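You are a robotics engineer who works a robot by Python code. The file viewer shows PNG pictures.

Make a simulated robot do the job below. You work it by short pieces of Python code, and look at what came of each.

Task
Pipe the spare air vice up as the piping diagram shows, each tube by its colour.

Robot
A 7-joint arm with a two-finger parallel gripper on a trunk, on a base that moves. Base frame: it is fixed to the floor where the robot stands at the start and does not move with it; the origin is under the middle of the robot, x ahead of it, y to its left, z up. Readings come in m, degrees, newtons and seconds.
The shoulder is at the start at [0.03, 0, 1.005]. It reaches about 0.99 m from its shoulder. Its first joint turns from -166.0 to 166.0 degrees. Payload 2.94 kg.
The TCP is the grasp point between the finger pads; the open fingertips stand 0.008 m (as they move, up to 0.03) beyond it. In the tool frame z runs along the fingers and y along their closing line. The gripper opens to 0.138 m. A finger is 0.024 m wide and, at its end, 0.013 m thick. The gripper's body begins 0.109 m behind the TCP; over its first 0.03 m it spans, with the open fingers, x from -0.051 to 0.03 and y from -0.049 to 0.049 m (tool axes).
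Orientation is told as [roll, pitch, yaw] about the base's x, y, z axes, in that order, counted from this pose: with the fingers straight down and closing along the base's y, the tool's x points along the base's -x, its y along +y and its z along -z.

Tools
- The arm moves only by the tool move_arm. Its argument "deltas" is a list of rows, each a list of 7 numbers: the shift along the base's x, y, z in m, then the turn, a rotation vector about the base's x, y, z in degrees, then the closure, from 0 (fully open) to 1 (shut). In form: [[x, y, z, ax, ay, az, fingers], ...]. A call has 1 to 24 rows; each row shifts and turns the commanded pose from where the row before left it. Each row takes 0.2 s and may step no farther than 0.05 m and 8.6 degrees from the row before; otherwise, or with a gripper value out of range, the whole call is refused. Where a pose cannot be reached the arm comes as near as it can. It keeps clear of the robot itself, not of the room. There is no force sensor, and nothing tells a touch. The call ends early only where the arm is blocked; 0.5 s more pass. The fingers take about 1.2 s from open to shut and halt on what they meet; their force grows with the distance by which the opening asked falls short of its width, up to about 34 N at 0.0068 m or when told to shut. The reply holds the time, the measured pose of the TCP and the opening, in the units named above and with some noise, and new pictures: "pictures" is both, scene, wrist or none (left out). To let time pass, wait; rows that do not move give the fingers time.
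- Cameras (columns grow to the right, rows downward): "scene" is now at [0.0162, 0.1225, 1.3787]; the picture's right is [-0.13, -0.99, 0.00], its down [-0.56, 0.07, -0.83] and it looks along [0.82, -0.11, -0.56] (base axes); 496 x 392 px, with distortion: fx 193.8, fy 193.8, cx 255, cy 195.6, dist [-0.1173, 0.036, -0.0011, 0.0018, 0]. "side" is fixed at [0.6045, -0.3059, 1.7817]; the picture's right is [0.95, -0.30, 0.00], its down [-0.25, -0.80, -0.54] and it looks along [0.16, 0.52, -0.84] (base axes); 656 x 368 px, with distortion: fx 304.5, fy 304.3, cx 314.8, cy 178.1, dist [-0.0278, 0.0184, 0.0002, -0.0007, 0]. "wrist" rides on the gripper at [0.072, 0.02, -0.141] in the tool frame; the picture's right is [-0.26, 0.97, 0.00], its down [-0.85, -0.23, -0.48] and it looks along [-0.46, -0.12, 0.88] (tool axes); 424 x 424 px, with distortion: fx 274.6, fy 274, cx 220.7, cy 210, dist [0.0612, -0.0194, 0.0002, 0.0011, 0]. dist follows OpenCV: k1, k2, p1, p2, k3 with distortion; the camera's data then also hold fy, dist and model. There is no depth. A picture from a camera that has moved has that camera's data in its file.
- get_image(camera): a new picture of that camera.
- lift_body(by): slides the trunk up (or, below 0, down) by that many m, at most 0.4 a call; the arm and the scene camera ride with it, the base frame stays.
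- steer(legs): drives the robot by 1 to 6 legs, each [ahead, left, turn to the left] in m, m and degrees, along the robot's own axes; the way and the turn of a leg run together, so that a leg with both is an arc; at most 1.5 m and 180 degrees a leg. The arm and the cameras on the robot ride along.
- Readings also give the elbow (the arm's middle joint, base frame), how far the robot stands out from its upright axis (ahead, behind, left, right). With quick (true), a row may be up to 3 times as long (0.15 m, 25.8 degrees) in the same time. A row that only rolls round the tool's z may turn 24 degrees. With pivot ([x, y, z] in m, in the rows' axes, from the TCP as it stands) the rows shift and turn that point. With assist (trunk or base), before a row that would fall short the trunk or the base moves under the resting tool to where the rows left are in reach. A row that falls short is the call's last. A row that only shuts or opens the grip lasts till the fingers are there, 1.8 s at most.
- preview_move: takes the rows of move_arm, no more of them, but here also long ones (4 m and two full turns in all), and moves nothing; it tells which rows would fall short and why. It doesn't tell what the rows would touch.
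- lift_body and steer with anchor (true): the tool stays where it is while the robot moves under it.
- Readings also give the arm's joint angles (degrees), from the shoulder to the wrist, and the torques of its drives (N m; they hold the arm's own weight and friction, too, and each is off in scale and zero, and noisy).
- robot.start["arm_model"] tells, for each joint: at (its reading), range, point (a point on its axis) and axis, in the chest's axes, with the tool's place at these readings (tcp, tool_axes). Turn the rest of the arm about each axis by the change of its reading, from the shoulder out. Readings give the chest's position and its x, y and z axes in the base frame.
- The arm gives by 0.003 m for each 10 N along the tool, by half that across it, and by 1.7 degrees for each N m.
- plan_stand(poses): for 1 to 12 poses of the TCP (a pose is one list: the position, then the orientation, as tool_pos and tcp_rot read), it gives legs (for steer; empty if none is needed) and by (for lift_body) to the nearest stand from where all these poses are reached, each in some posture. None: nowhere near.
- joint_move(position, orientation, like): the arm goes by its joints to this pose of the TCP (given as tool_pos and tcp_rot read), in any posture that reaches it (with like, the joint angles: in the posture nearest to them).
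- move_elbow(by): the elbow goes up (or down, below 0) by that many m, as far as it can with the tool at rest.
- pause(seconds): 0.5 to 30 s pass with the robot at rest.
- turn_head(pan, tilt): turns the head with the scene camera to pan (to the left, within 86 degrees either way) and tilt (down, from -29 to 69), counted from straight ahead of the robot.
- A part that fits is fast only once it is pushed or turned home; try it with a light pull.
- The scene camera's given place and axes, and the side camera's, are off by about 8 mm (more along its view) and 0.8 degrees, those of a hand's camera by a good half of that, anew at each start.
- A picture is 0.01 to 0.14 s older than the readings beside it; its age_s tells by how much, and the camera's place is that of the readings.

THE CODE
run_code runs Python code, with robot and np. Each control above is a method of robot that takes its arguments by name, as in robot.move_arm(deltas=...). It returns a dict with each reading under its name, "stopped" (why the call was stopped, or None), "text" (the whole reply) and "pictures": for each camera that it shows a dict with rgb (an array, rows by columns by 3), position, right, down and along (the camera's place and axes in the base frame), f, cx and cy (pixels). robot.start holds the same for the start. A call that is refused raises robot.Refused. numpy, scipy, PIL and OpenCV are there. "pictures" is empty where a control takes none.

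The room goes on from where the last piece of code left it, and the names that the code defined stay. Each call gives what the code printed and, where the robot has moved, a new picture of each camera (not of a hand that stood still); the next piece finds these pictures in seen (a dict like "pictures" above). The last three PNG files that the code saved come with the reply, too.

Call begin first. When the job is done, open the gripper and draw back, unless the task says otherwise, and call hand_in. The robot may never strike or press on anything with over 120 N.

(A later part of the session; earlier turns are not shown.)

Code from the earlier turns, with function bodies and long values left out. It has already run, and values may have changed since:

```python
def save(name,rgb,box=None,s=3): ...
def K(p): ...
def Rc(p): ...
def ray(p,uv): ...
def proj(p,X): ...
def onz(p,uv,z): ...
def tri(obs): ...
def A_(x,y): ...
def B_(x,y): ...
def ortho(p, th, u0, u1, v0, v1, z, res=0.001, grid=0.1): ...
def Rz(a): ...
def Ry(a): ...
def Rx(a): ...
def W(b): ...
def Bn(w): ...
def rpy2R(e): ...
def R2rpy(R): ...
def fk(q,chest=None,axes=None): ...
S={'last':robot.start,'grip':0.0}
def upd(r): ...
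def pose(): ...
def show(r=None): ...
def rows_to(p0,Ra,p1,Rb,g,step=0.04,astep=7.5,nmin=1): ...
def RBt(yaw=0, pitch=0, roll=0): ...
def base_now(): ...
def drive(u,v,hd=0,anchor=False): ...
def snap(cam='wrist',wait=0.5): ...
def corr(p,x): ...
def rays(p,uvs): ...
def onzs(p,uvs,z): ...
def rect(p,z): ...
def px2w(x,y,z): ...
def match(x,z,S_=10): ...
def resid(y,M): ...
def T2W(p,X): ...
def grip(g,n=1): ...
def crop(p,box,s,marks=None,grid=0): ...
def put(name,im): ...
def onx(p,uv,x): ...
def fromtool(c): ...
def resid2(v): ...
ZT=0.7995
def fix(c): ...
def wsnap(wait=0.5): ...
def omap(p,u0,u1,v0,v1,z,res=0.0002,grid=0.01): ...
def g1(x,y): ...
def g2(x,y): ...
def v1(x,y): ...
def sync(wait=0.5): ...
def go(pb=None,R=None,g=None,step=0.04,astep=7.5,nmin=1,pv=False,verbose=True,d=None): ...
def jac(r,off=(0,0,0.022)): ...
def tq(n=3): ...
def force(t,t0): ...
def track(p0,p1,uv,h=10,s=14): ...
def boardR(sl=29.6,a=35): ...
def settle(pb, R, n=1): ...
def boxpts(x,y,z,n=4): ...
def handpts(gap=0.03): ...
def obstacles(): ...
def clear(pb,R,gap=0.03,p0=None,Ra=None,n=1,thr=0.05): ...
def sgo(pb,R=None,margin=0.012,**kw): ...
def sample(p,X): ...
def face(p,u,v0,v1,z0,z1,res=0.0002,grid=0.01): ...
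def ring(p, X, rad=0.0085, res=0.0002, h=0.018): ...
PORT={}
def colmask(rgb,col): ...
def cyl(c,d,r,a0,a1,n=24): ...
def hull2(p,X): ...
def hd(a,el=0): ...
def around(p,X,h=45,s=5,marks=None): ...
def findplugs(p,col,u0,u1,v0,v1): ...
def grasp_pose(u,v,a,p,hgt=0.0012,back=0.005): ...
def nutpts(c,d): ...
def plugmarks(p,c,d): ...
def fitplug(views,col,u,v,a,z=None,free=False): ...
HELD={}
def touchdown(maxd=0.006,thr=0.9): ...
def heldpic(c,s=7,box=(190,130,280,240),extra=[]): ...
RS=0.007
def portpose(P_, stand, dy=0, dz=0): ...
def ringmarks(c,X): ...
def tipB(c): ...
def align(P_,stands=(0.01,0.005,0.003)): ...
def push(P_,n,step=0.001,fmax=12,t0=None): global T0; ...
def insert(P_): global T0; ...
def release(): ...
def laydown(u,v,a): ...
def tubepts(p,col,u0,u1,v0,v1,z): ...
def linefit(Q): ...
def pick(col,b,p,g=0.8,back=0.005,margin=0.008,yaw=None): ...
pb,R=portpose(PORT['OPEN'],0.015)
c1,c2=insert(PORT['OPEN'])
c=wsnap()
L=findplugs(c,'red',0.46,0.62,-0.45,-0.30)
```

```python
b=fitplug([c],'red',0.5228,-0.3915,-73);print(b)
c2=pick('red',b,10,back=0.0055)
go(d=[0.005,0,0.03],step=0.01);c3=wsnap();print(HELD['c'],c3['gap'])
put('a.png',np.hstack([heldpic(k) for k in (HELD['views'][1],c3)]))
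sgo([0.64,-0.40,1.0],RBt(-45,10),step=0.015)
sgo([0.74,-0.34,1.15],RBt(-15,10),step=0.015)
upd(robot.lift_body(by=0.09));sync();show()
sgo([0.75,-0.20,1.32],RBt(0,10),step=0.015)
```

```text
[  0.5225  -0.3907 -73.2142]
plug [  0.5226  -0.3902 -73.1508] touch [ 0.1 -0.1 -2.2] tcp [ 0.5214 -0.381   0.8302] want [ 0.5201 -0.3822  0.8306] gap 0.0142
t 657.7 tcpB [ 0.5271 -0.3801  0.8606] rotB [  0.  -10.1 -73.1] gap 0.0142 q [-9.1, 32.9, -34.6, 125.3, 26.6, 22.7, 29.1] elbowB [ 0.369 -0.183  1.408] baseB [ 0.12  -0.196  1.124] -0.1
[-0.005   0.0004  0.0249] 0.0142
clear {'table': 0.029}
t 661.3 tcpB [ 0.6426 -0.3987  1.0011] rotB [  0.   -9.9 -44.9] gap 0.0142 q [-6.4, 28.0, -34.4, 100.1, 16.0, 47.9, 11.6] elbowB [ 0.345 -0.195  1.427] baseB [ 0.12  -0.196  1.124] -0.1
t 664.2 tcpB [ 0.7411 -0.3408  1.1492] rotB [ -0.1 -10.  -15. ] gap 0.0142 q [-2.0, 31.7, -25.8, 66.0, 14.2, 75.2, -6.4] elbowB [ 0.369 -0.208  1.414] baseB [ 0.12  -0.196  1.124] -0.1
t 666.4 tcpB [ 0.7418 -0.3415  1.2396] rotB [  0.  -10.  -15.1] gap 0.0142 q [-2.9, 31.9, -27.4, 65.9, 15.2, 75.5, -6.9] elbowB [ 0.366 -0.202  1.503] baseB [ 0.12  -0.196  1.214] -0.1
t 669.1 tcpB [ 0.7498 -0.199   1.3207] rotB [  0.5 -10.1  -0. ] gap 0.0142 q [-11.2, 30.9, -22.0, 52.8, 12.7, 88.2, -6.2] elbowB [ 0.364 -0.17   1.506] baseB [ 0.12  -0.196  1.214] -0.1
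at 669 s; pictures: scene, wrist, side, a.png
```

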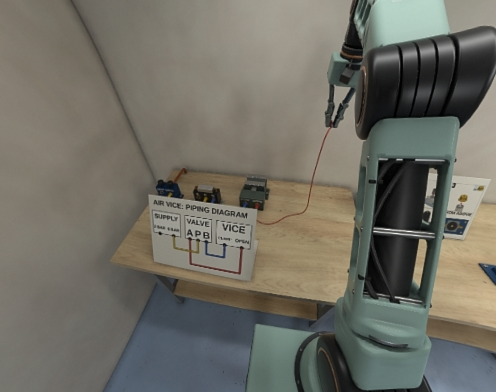

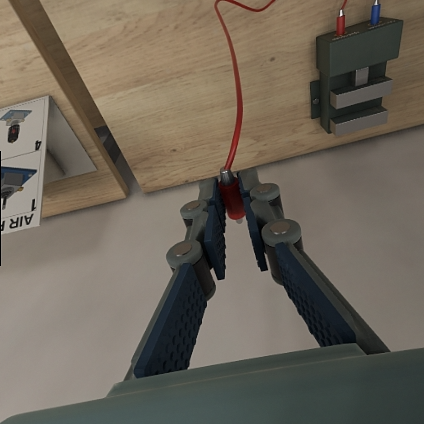

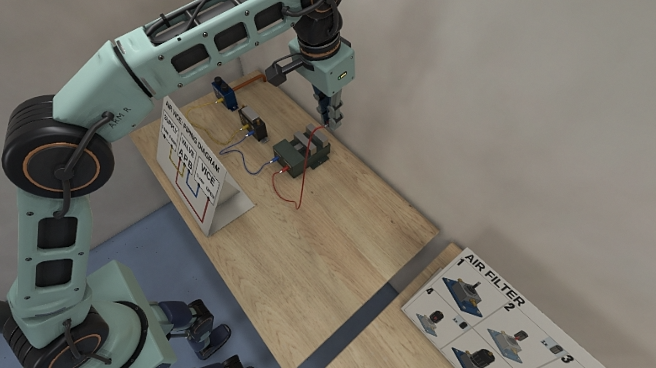

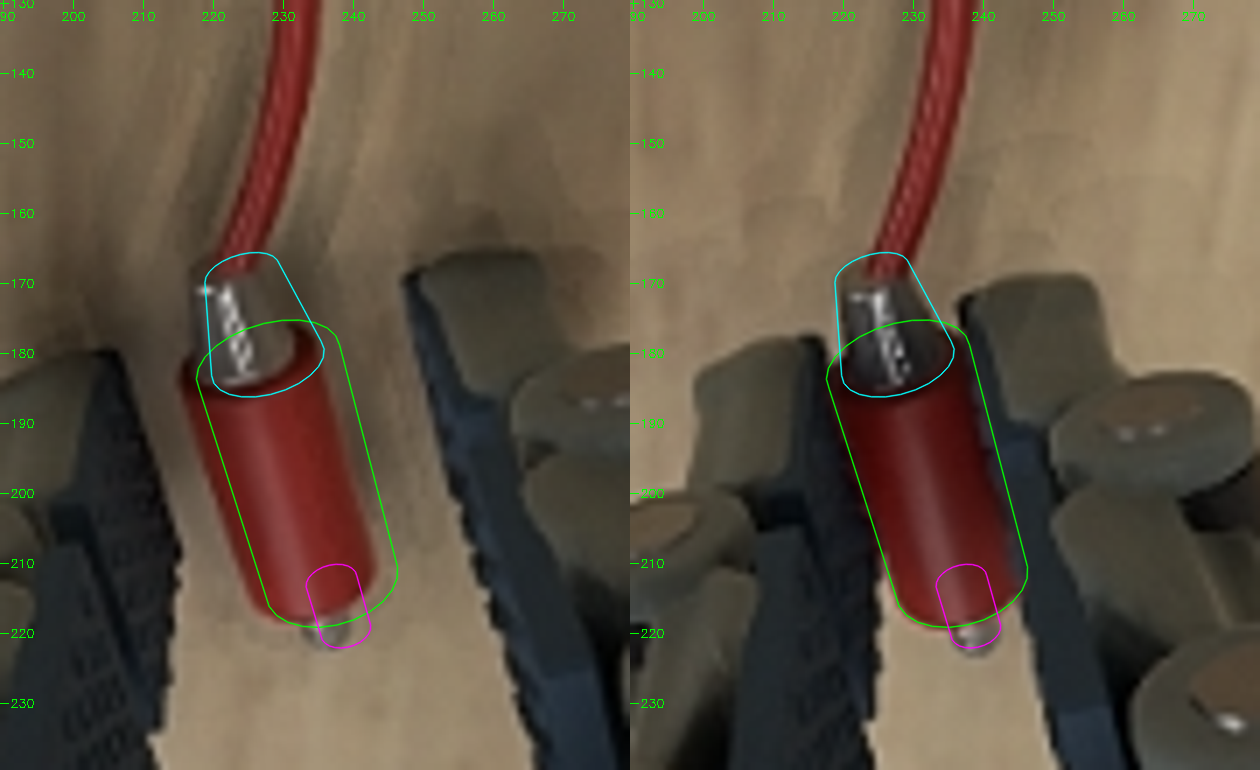

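```python
sgo([0.75,-0.12,1.38],RBt(0,12),step=0.015)
drive(0.14,0.02);sync();s1=snap('side')
drive(0.14,0.22);sync();s2=snap('side')
sgo([0.75,0.48,1.20],RBt(0,8),step=0.015);s3=snap('side')
put('b.png',np.hstack([crop(k,(150,0,380,260),2.6) for k in (s1,s2,s3)]))
```

```text
t 671.2 tcpB [ 0.7482 -0.118   1.3798] rotB [  0.2 -11.9  -0.1] gap 0.0142 q [-16.2, 34.9, -20.8, 35.7, 12.0, 98.9, 3.4] elbowB [ 0.381 -0.143  1.493] baseB [ 0.12  -0.196  1.214] -0.1
t 673.9 tcpB [0.7675 0.0997 1.3798] rotB [  0.2 -11.9  -0.1] gap 0.0142 q [-16.1, 34.9, -20.8, 35.7, 12.0, 98.9, 3.4] elbowB [0.397 0.073 1.491] baseB [0.14  0.017 1.214] 0.0
t 677.2 tcpB [0.7677 0.2965 1.3802] rotB [  0.1 -11.9  -0.1] gap 0.0142 q [-16.2, 34.9, -20.8, 35.7, 11.9, 98.9, 3.4] elbowB [0.394 0.268 1.489] baseB [0.141 0.219 1.214] 0.0
t 682.3 tcpB [0.7484 0.4799 1.1979] rotB [ 0.2 -8.  -0.1] gap 0.0142 q [-34.9, 39.0, -17.7, 58.6, 8.4, 76.3, 20.5] elbowB [0.38  0.35  1.476] baseB [0.141 0.219 1.214] 0.0
at 683 s; pictures: scene, wrist, side, b.png
```

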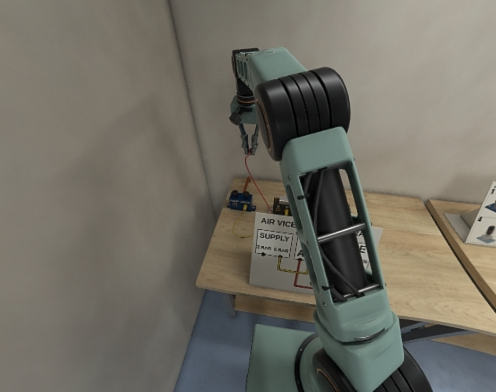

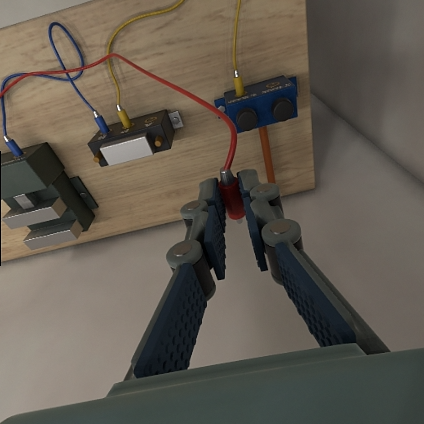

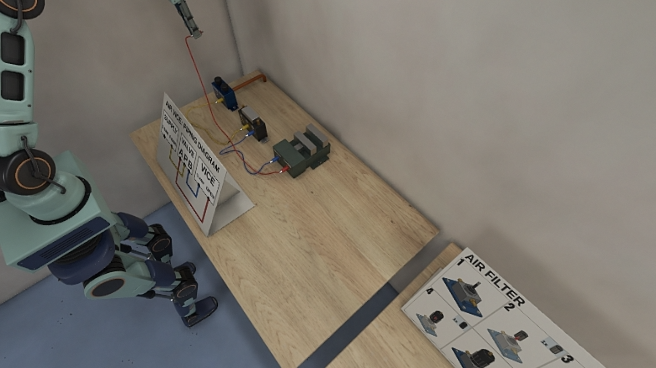

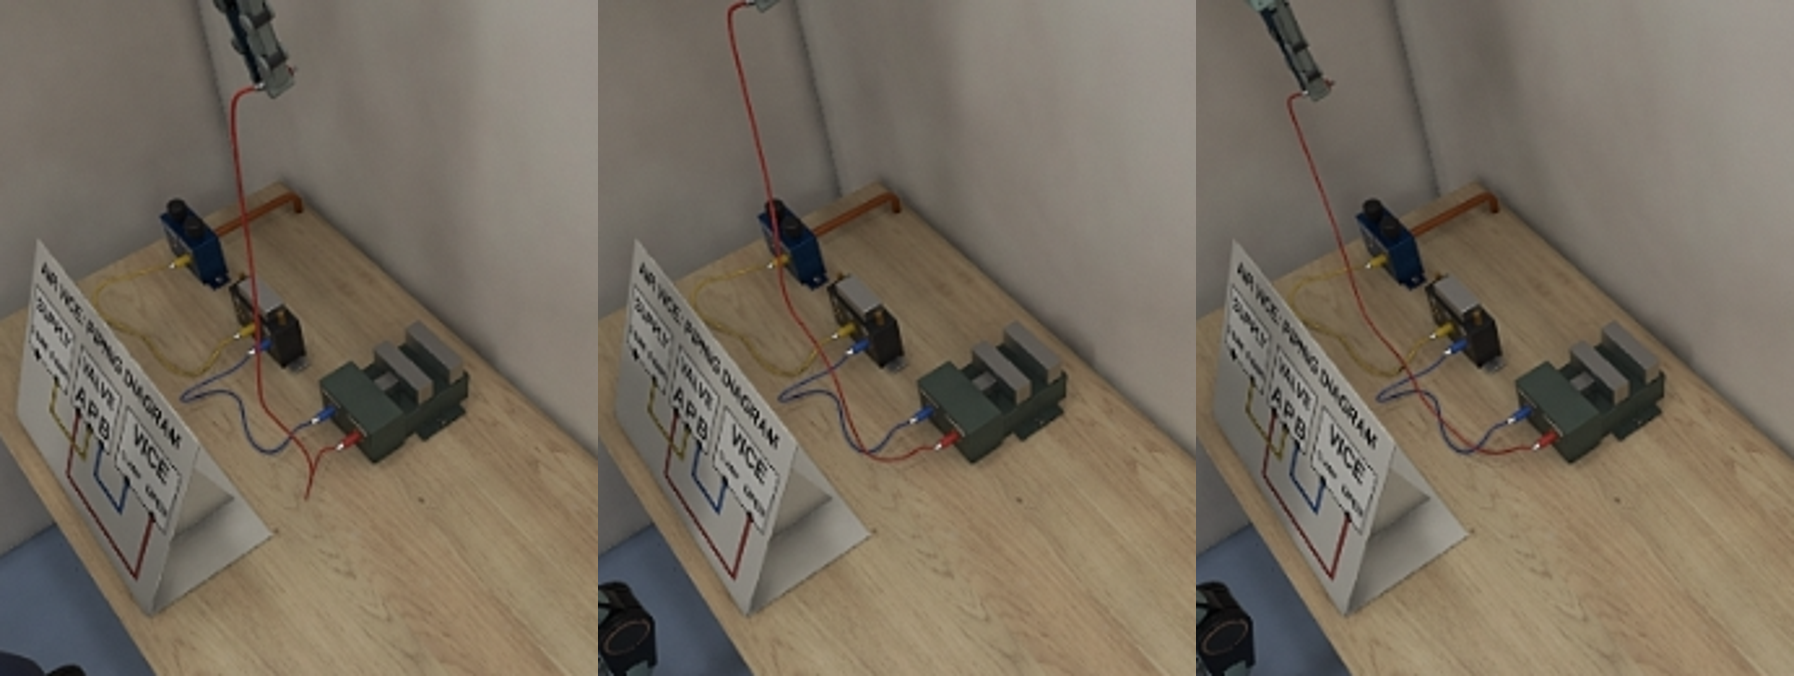

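```python
sgo([0.73,0.56,1.12],RBt(0,8),step=0.015)
upd(robot.lift_body(by=-0.09));sync();show()
sgo([0.71,0.59,0.93],RBt(0,8),step=0.015);s1=snap('side')
sgo([0.73,0.45,0.925],RBt(0,8),step=0.012)
sgo([0.733,0.355,0.915],RBt(0,8),step=0.012);s2=snap('side')
pb,R=portpose(PORT['A'],0.015);print(pb)
sgo(pb,R,step=0.015);sync()
c,X=align(PORT['A'],(0.009,0.005,0.003))
put('a.png',heldpic(c,7,(185,150,295,280),ringmarks(c,PORT['A'])))
put('b.png',np.hstack([crop(k,(150,40,350,220),3) for k in (s1,s2,snap('side'))]))
```

```text
t 685.0 tcpB [0.7296 0.5614 1.1192] rotB [ 0.2 -8.1 -0.1] gap 0.0142 q [-41.7, 45.5, -16.3, 60.4, 8.1, 68.4, 28.5] elbowB [0.383 0.395 1.443] baseB [0.141 0.219 1.214] 0.0
t 687.1 tcpB [0.7304 0.5612 1.0278] rotB [ 0.2 -8.  -0.1] gap 0.0142 q [-42.5, 45.8, -18.3, 60.2, 9.8, 68.7, 27.6] elbowB [0.384 0.399 1.351] baseB [0.141 0.219 1.123] 0.0
clear {'supply': 0.043}
t 689.0 tcpB [0.708  0.5888 0.9297] rotB [ 0.1 -7.9 -0.1] gap 0.0142 q [-45.8, 50.7, -16.9, 67.8, 10.1, 56.5, 30.8] elbowB [0.384 0.425 1.328] baseB [0.141 0.219 1.123] 0.0
clear {'board': 0.033, 'valve': 0.032, 'supply': 0.032}
t 692.3 tcpB [0.7279 0.448  0.9254] rotB [-0.3 -8.1 -0.1] gap 0.0142 q [-34.6, 42.6, -16.0, 83.8, 9.9, 47.8, 17.2] elbowB [0.396 0.36  1.366] baseB [0.141 0.219 1.123] 0.0
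clear {'board': 0.036, 'valve': 0.029, 'supply': 0.031}
t 694.4 tcpB [0.7325 0.355  0.9139] rotB [-0.3 -8.1 -0.1] gap 0.0142 q [-25.3, 39.7, -14.8, 91.3, 10.5, 42.7, 7.3] elbowB [0.405 0.319 1.379] baseB [0.141 0.219 1.123] 0.0
[0.7339 0.353  0.8697]
clear {'board': 0.025, 'valve': 0.027, 'table': 0.039}
t 696.0 tcpB [0.7324 0.3522 0.8672] rotB [ 0.1 -9.9 -0.1] gap 0.0142 q [-24.3, 43.0, -13.4, 94.3, 11.6, 34.3, 6.2] elbowB [0.419 0.32  1.365] baseB [0.141 0.219 1.123] 0.0
err mm [16.4  1.3  0.7] score 0.67 axis [ 1.    -0.001 -0.002]
err mm [ 7.7 -0.4  0.2] score 0.58 axis [ 1.    -0.001 -0.002]
err mm [ 5.9  0.1 -0.1] score 0.54 axis [ 1.    -0.001 -0.001]
err mm [2.5 0.1 0.6] score 0.45
at 701 s; pictures: scene, wrist, side, a.png, b.png
```

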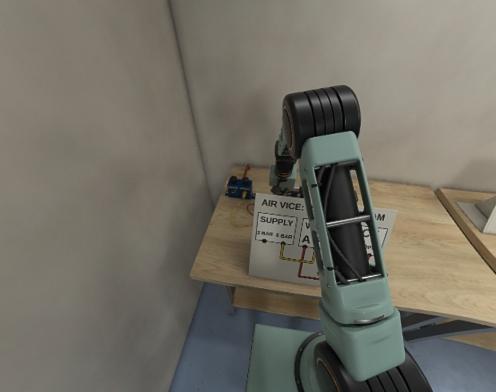

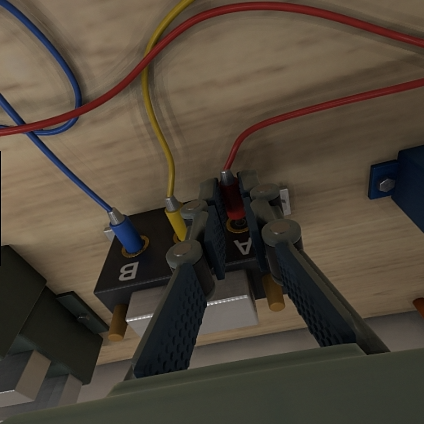

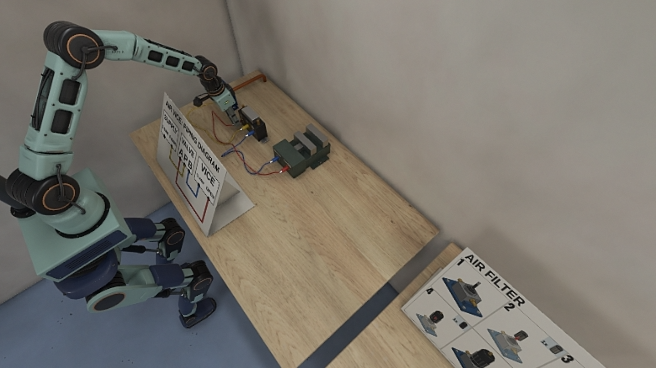

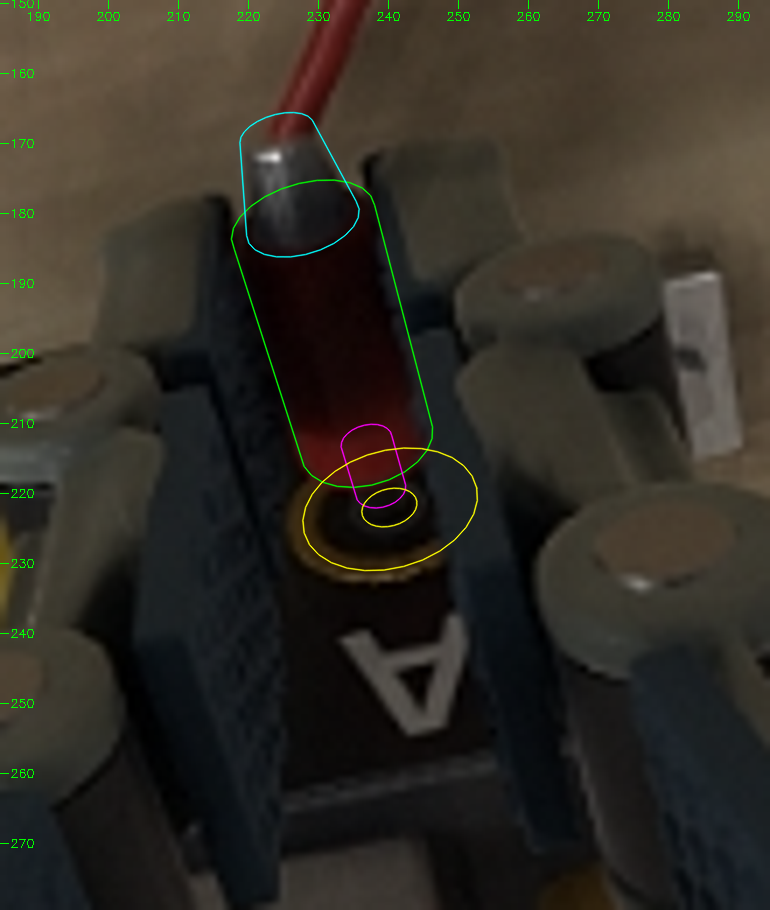

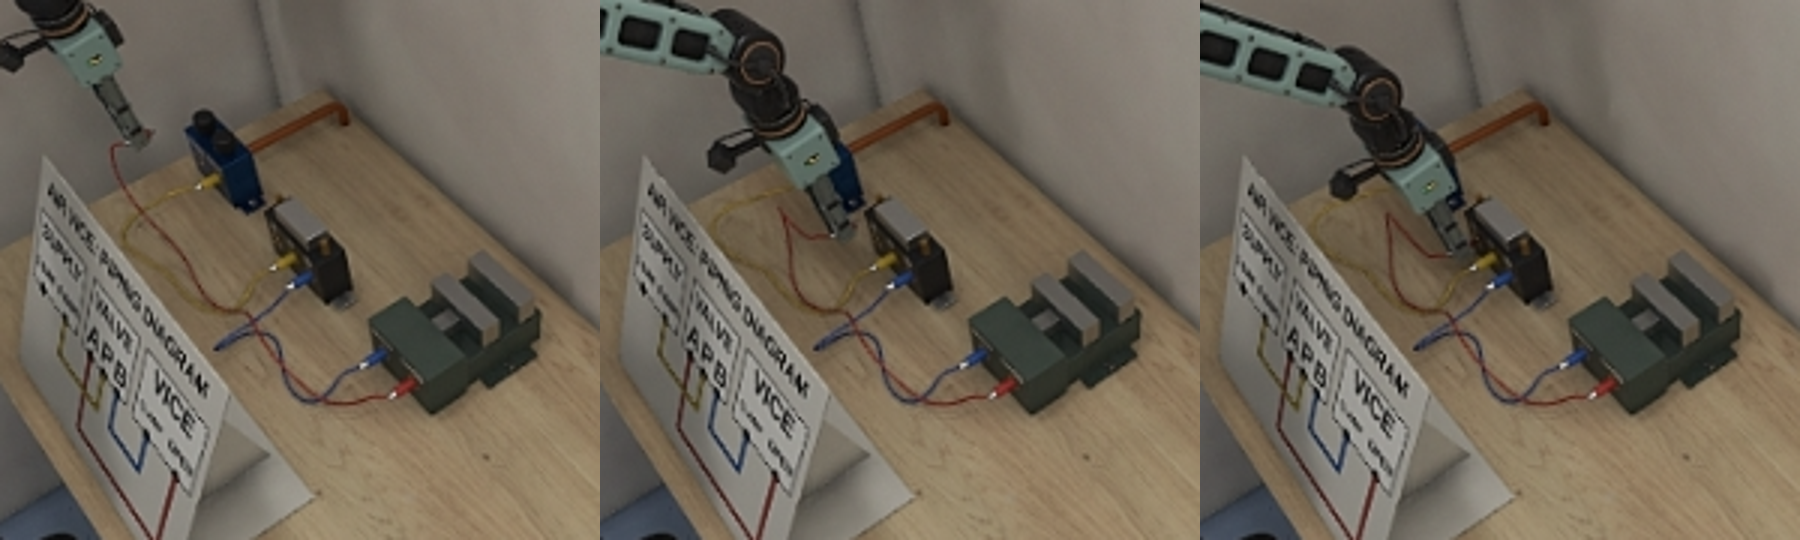

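```python
c1,c2=insert(PORT['A'])
put('a.png',np.hstack([heldpic(k,7,(195,160,285,260),ringmarks(k,PORT['A'])) for k in (c1,c2)]))
```

```text
0 cmd 0.7480 tip [-0.9 -0.2 -0.8] F [ 2.3 -0.1  1.2]
1 cmd 0.7495 tip [-0.2  0.4 -0.1] F [ 3.4 -0.8  2. ]
2 cmd 0.7510 tip [ 0.8  0.1 -0.6] F [ 5.2 -0.6  1.5]
3 cmd 0.7525 tip [ 1.   0.  -0.7] F [ 6.3 -0.6  1.6]
4 cmd 0.7540 tip [ 2.8  0.2 -0.9] F [7.  1.  1.8]
5 cmd 0.7555 tip [ 3.5 -1.  -0.8] F [9.2 0.3 1.5]
6 cmd 0.7570 tip [ 4.1 -1.3 -1.1] F [10.8  0.4  1.3]
7 cmd 0.7585 tip [ 3.1  0.3 -1.2] F [12.6  0.6  1. ]
8 cmd 0.7600 tip [ 4.5 -0.  -0.7] F [14.6  0.  -1. ]
9 cmd 0.7615 tip [ 7.7 -0.2 -1.1] F [11.   0.5 -0.5]
10 cmd 0.7630 tip [ 8.5  0.8 -1. ] F [13.6  1.   1. ]
11 cmd 0.7645 tip [ 8.6  0.8 -1. ] F [15.2  1.2  0.7]
12 cmd 0.7660 tip [ 7.7  0.1 -1.9] F [18.   1.7  0.2]
13 cmd 0.7675 tip [ 8.3  0.4 -0.9] F [19.9  0.7  0.1]
 pull cmd 0.7595 tip [ 8.   0.7 -1.4] F [7.8 1.2 1.7]
 pull cmd 0.7585 tip [ 8.   0.8 -1.4] F [5.9 0.9 2.3]
 pull cmd 0.7575 tip [ 8.1  1.1 -1.4] F [4.4 0.6 2.6]
 pull cmd 0.7565 tip [ 8.1  1.1 -1.4] F [3.1 0.3 2.9]
 pull cmd 0.7555 tip [ 7.8  0.8 -1.7] F [1.3 0.2 2.9]
 pull cmd 0.7545 tip [ 7.7 -0.2 -1.4] F [-1.9 -0.   2.6]
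 pull cmd 0.7535 tip [ 8.3  0.7 -1.3] F [-4.6  0.6  2. ]
rest [1.8 0.9 1.5]
at 733 s; pictures: scene, wrist, side, a.png
```

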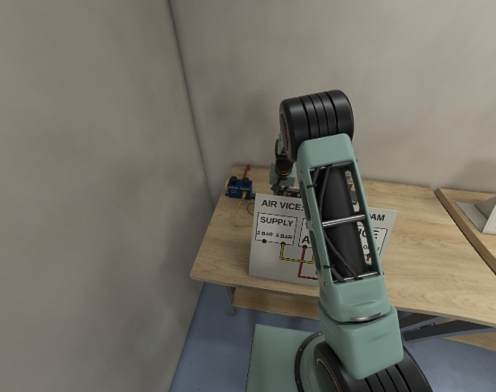

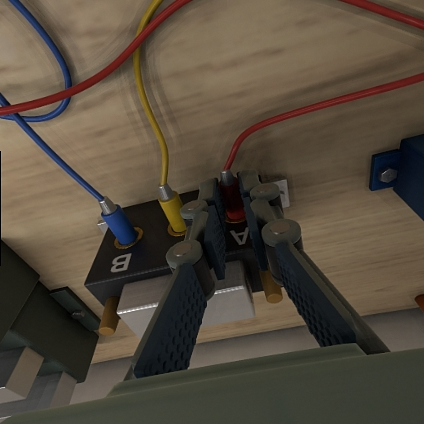

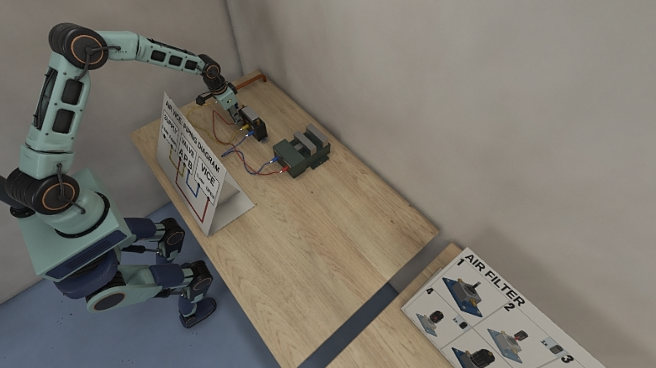

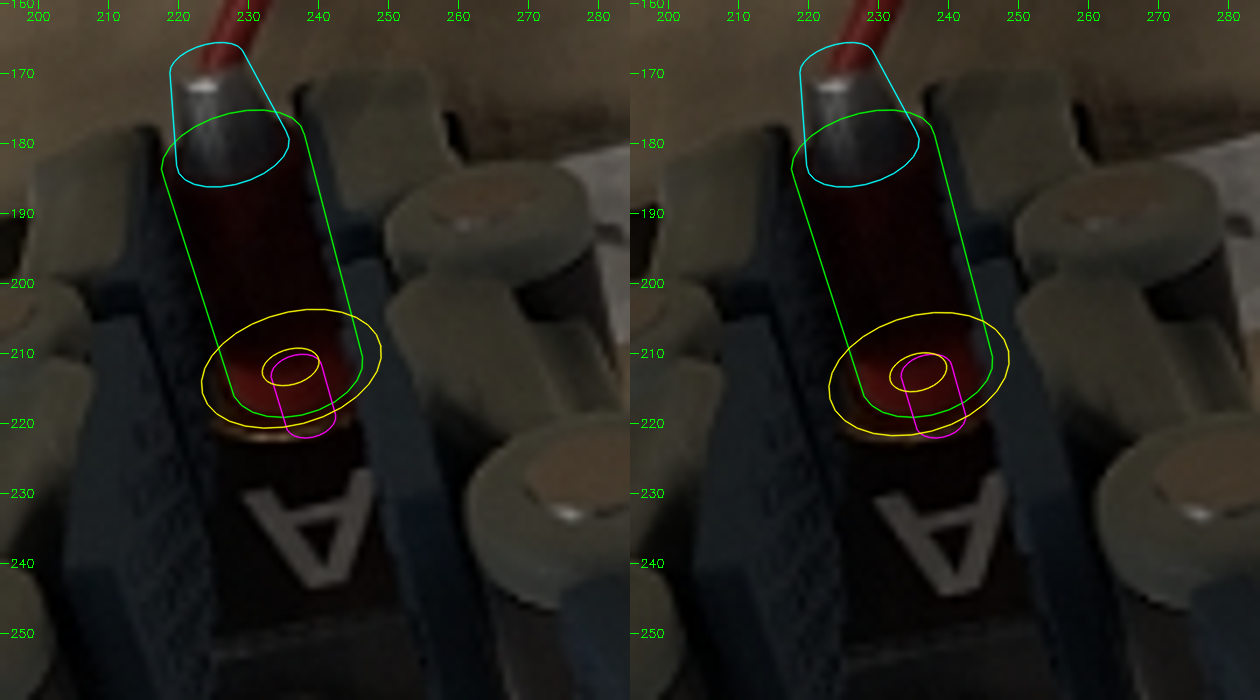

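```python
release()
sgo([0.73,0.34,0.99],RBt(0,0))
sgo([0.71,0.38,1.10],RBt(0,-12),g=0.0);o1=wsnap()
sgo([0.71,0.14,1.10],RBt(0,-12));o2=wsnap()
put('a.png',np.vstack([omap(k,0.52,0.84,-0.1,0.66,ZT+0.002,0.0005,0.05) for k in (o1,o2)]))
```

```text
clear {'valve': 0.021}
t 737.5 tcpB [0.7304 0.3427 0.9903] rotB [-0.3 -0.1 -0.1] gap 0.0276 q [-23.0, 38.3, -16.0, 79.3, 10.7, 63.7, 5.8] elbowB [0.404 0.306 1.388] baseB [0.141 0.219 1.125] 0.0
t 738.5 tcpB [0.7104 0.3798 1.1003] rotB [-0.1 12.   0.3] gap 0.1331 q [-21.9, 42.8, -14.0, 53.6, 11.6, 96.3, 10.6] elbowB [0.423 0.31  1.366] baseB [0.141 0.219 1.125] 0.0
t 740.8 tcpB [0.7118 0.1413 1.1023] rotB [ 0.2 12.1  0.2] gap 0.1375 q [-2.6, 39.7, -18.9, 59.4, 9.4, 94.3, -13.8] elbowB [0.426 0.215 1.379] baseB [0.141 0.219 1.123] 0.0
at 741 s; pictures: scene, wrist, side, a.png
```

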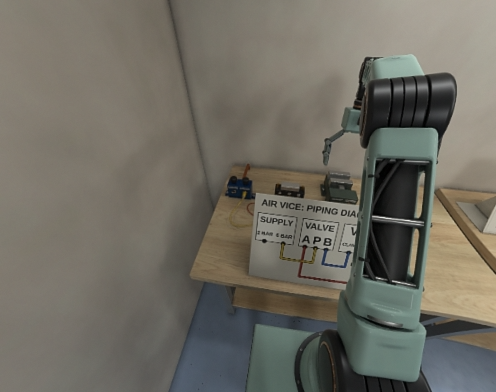

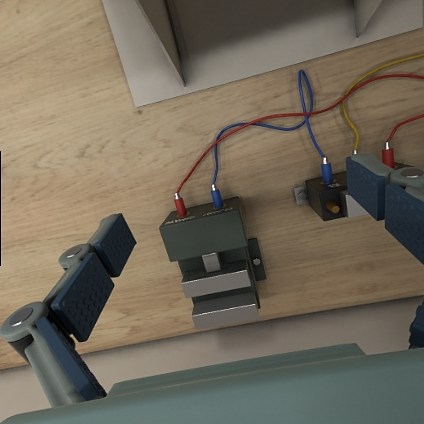

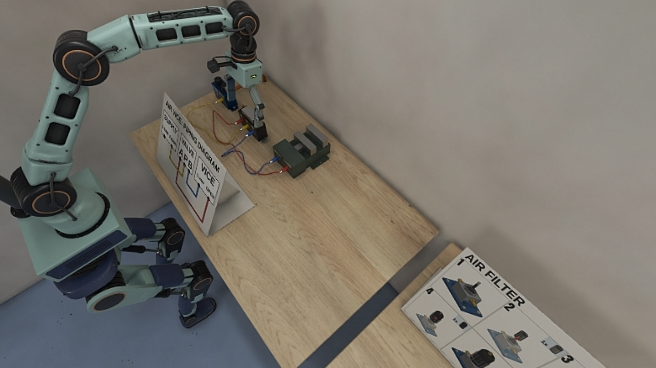

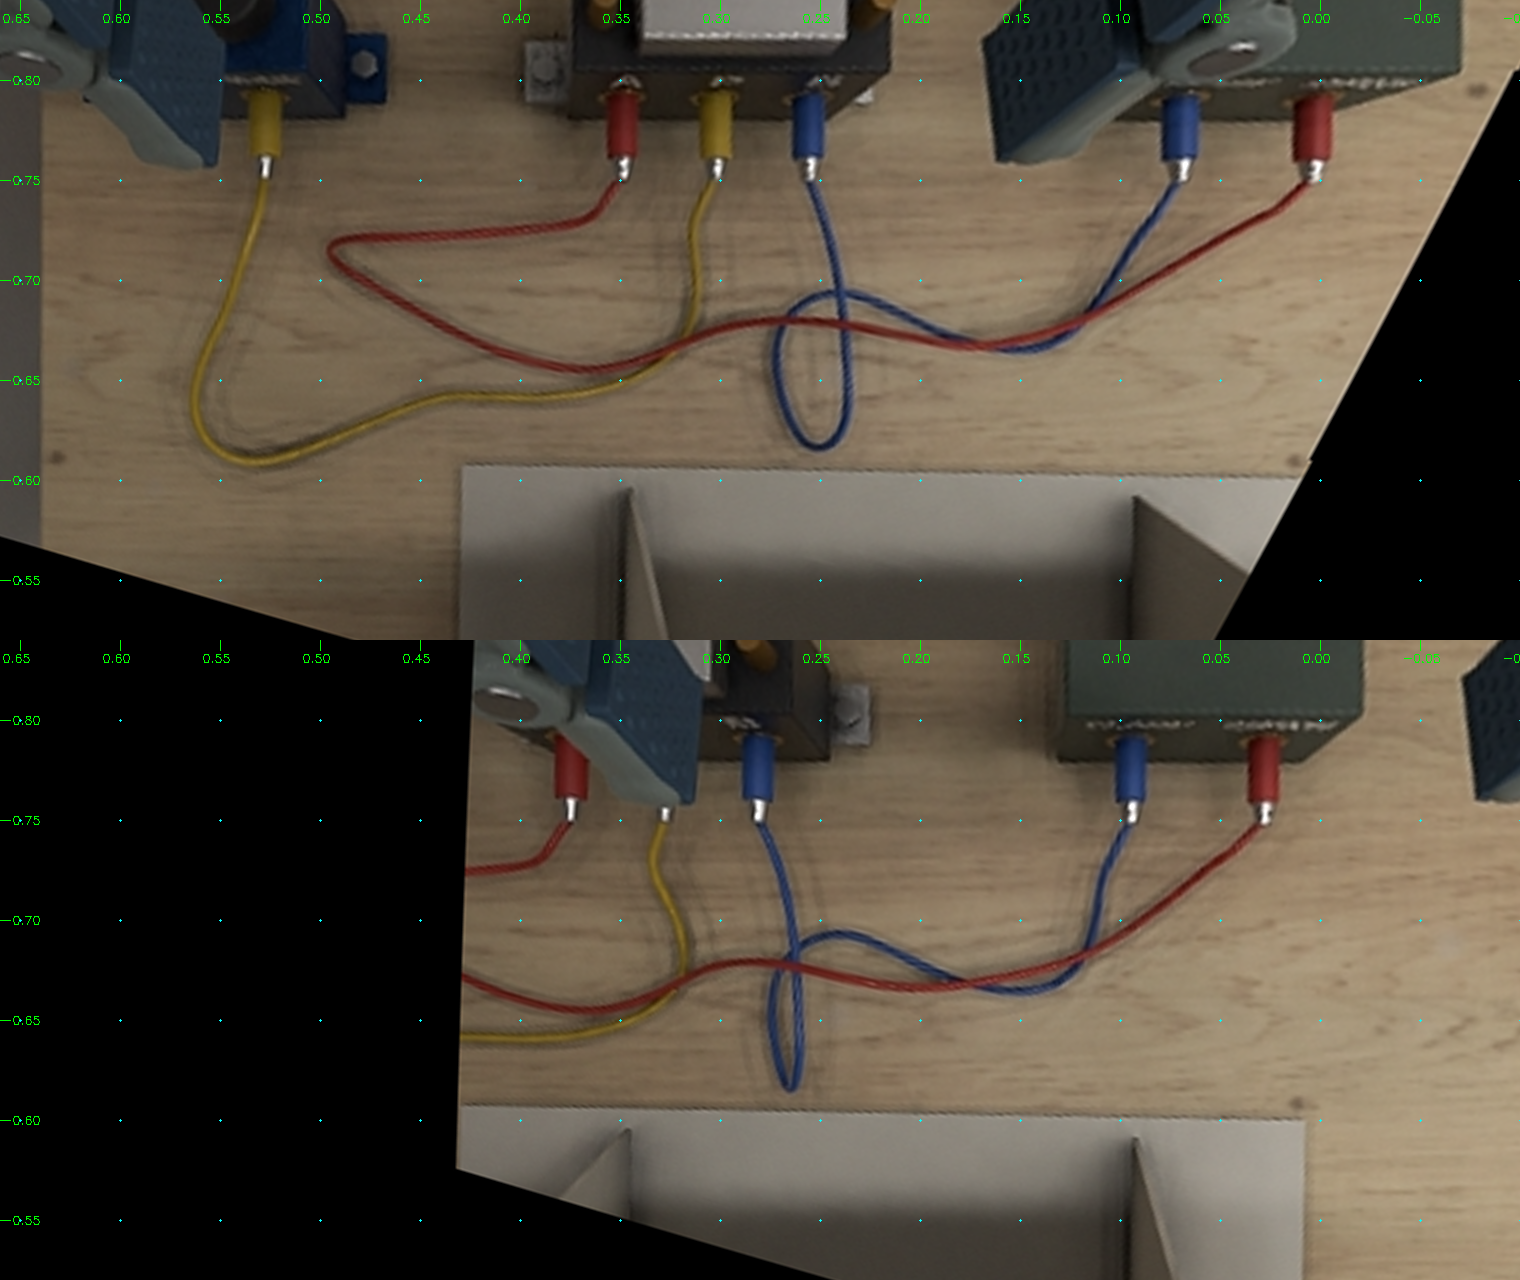

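```python
sgo([0.72,0.12,1.08],RBt(0,0),g=0.68)
drive(0.10,-0.12);sync()
sgo([0.62,-0.22,1.0],RBt(70,15))
RBOARD=boardR();zt=Bn(RBOARD[:,2]);RB2=Rz(-0.8)@RBOARD
gp=np.array([0.476,0.014,0.921])
sgo(gp-0.16*zt,RB2)
go(gp-0.07*zt,RB2,step=0.02);c=settle(gp-0.06*zt,RB2)
sl=np.radians(29.6);s_=np.array([np.sin(sl),0,np.cos(sl)])
line=[W(gp-0.004*zt+k*s_) for k in np.arange(-0.14,0.17,0.02)]
print('corners',Bn(onz(c,(195,16),ZT)))
put('a.png',crop(c,(0,0,380,380),2.6,[(proj(c,line),(255,0,0))],20))
```

```text
t 742.1 tcpB [0.722  0.1208 1.0805] rotB [-0.3  0.1  0.3] gap 0.0563 q [-2.5, 31.8, -19.3, 75.1, 10.0, 74.7, -16.7] elbowB [0.388 0.216 1.41 ] baseB [0.141 0.219 1.123] 0.0
t 745.6 tcpB [ 0.6797 -0.2148  1.0815] rotB [-0.2  0.   0. ] gap 0.0441 q [-2.5, 31.7, -19.2, 75.2, 10.1, 74.7, -16.8] elbowB [ 0.347 -0.12   1.414] baseB [ 0.097 -0.121  1.125] 0.2
t 748.6 tcpB [ 0.6201 -0.2188  1.0007] rotB [ -0.1 -15.2  69.9] gap 0.0441 q [19.6, 25.6, -0.2, 98.8, 18.3, 56.9, -100.0] elbowB [ 0.306 -0.182  1.435] baseB [ 0.097 -0.121  1.125] 0.2
t 750.4 tcpB [ 0.5205 -0.1167  1.0013] rotB [ 44.6 -45.3  53.9] gap 0.0441 q [31.1, 40.3, 7.7, 98.6, 35.6, 88.9, -113.6] elbowB [ 0.351 -0.25   1.376] baseB [ 0.097 -0.121  1.125] 0.2
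t 751.9 tcpB [ 0.495  -0.043   0.9579] rotB [ 44.7 -45.2  54. ] gap 0.0441 q [27.2, 40.3, 10.9, 109.8, 39.8, 76.4, -116.4] elbowB [ 0.362 -0.232  1.375] baseB [ 0.097 -0.121  1.125] 0.2
corners [0.406  0.0185 0.7995]
at 754 s; pictures: scene, wrist, side, a.png
```

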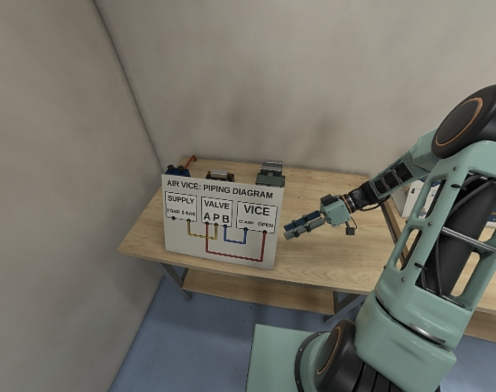

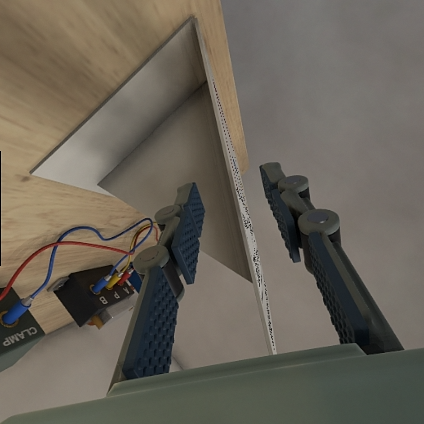

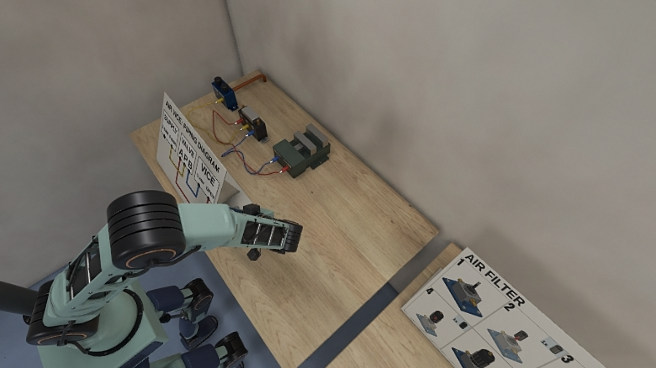

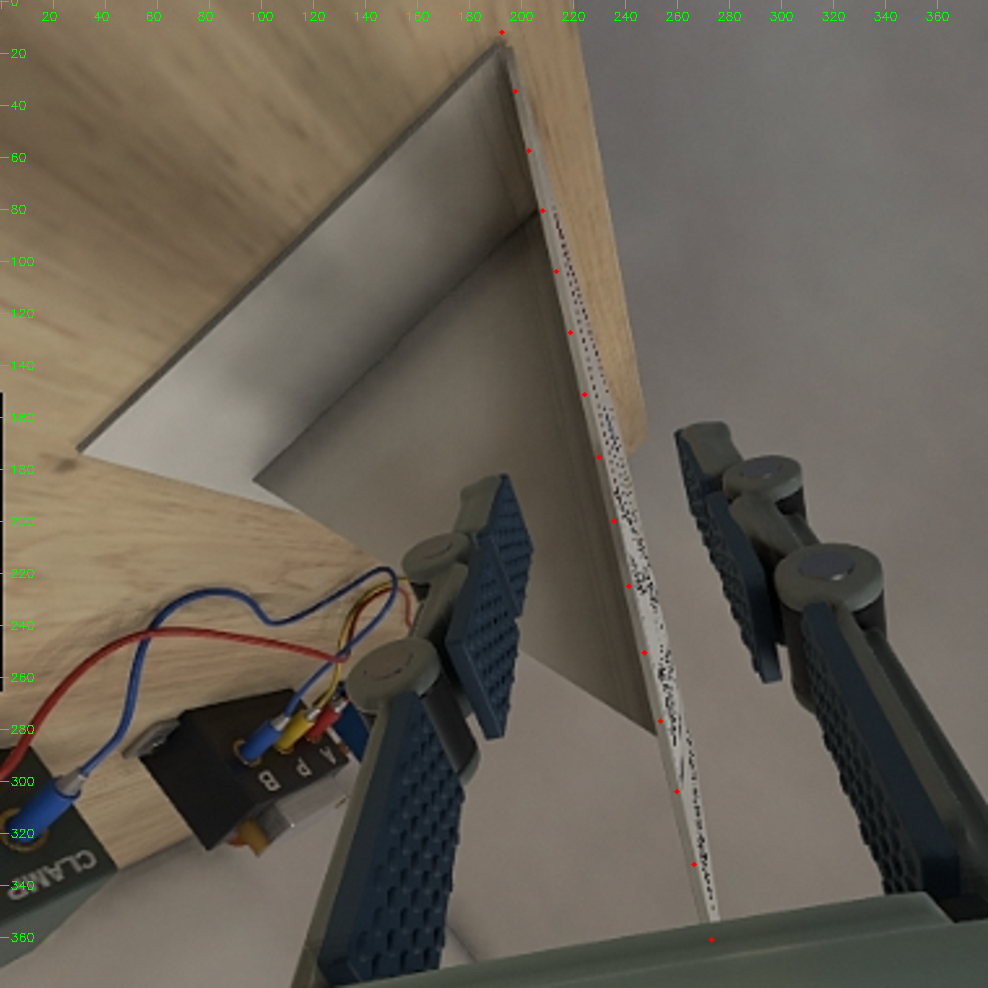

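```python
gp=np.array([0.4755,0.018,0.921])
go(gp,RB2,step=0.015);t0=tq()
grip(0.88);grip(0.95);grip(1.0);print('gap',S['last']['finger_gap'],force(tq(),t0))
go(d=[0,-0.198,0.001],R=RBOARD,step=0.012)
go(d=[0.055,0,0],step=0.008);c=wsnap();print(c['gap'])
put('a.png',crop(c,(0,0,424,424),2.2,None,20));put('b.png',crop(snap('side'),(180,80,380,280),4))
```

```text
t 755.0 tcpB [0.4751 0.0181 0.9181] rotB [ 45.2 -45.7  53.6] gap 0.0441 q [23.8, 43.5, 14.4, 115.9, 44.8, 66.3, -119.6] elbowB [ 0.38  -0.22   1.364] baseB [ 0.097 -0.121  1.125] 0.2
gap 0.0032 [-0.3479  0.05    0.3707]
t 764.4 tcpB [ 0.4747 -0.1802  0.9213] rotB [ 44.7 -45.8  54.9] gap 0.0032 q [36.6, 48.9, 3.5, 99.1, 29.8, 86.0, -125.2] elbowB [ 0.366 -0.293  1.336] baseB [ 0.097 -0.121  1.125] 0.2
t 766.3 tcpB [ 0.5278 -0.1795  0.9215] rotB [ 44.7 -45.9  54.9] gap 0.0032 q [34.4, 53.9, 5.1, 87.7, 31.2, 90.0, -119.6] elbowB [ 0.387 -0.294  1.308] baseB [ 0.097 -0.121  1.125] 0.2
0.0032
at 767 s; pictures: scene, wrist, side, a.png, b.png
```

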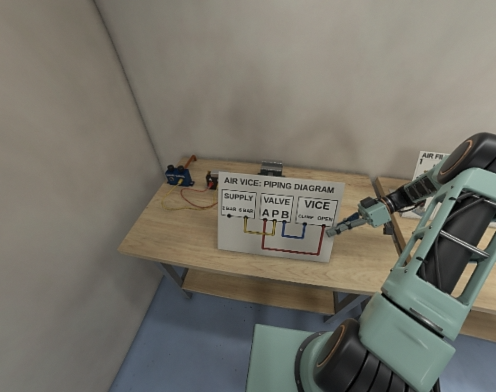

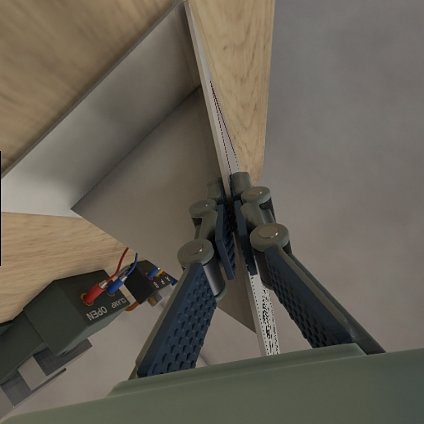

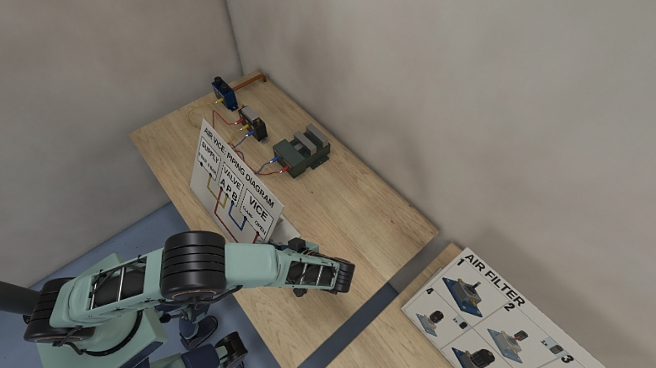

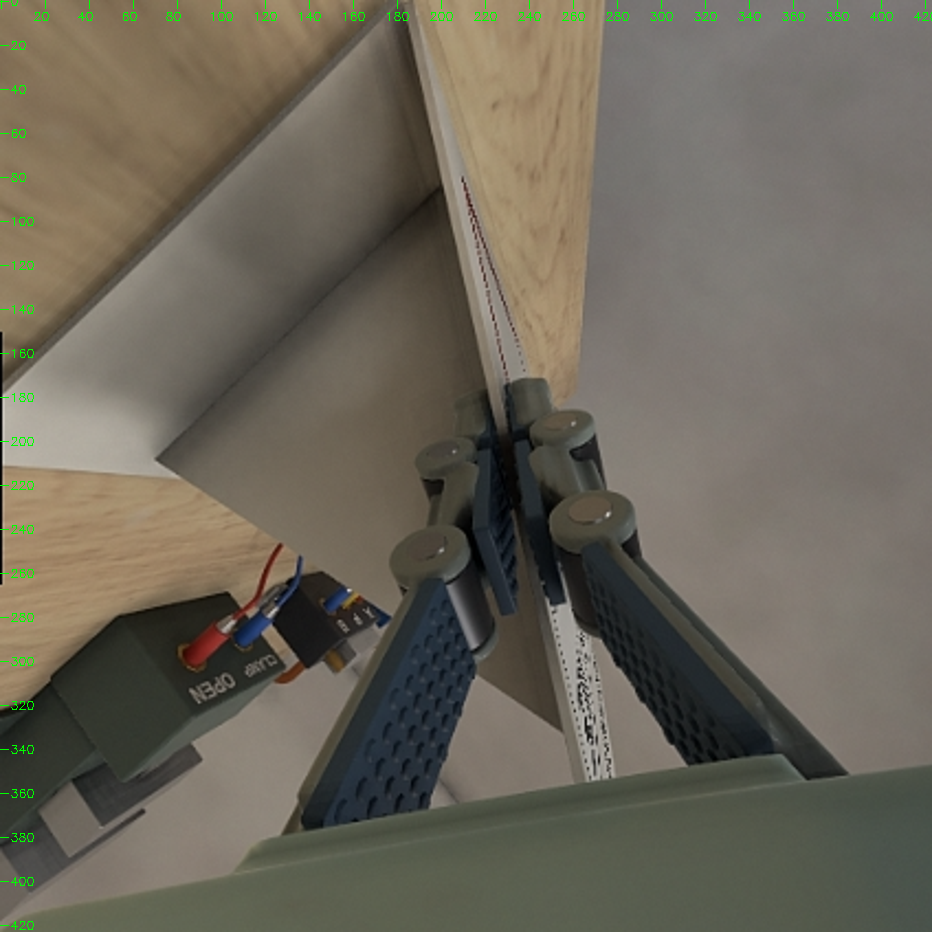

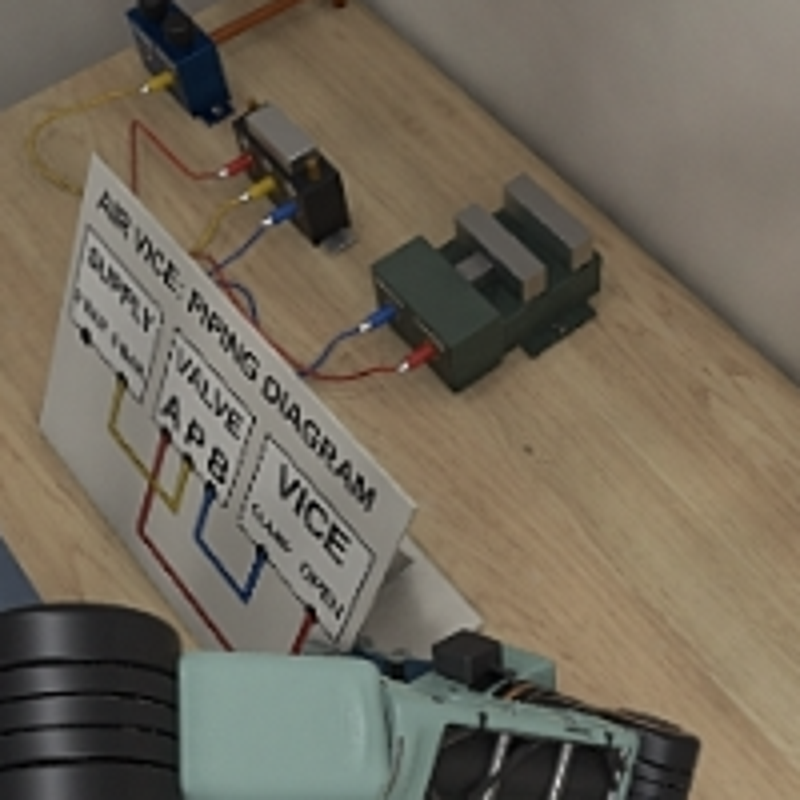

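```python
go(d=[0.002,0,-0.0012],verbose=False);go(d=[0.003,0,0],verbose=False);t0=tq(2)
for i in range(6):
    go(d=[0.009,0,0],step=0.003,verbose=False);F=force(tq(1),t0);print(Bn(S['last']['tool_pos']),F.round(1))
    if F[0]>3: break
go(d=[0,0.016,0],step=0.004);print(force(tq(1),t0))
put('b.png',crop(snap('side'),(180,80,380,280),4))
```

```text
[ 0.5447 -0.1811  0.9198] [ 0.7 -0.4 -0.2]
[ 0.5523 -0.18    0.921 ] [ 1.1 -0.1  0. ]
[ 0.561  -0.1789  0.9196] [ 1.6 -0.2  0.1]
[ 0.5703 -0.1798  0.9209] [ 2.1 -0.8  0.1]
[ 0.5816 -0.1808  0.92  ] [ 2.5 -1.6  0.4]
[ 0.5893 -0.1806  0.9199] [ 2.8 -1.2  0.6]
t 780.4 tcpB [ 0.5906 -0.1648  0.9206] rotB [ 45.1 -45.8  54.2] gap 0.0023 q [31.0, 59.8, 7.2, 75.1, 33.3, 93.1, -112.3] elbowB [ 0.414 -0.285  1.274] baseB [ 0.097 -0.121  1.125] 0.2
[ 1.4587 -0.3277  0.0391]
at 781 s; pictures: scene, wrist, side, b.png
```

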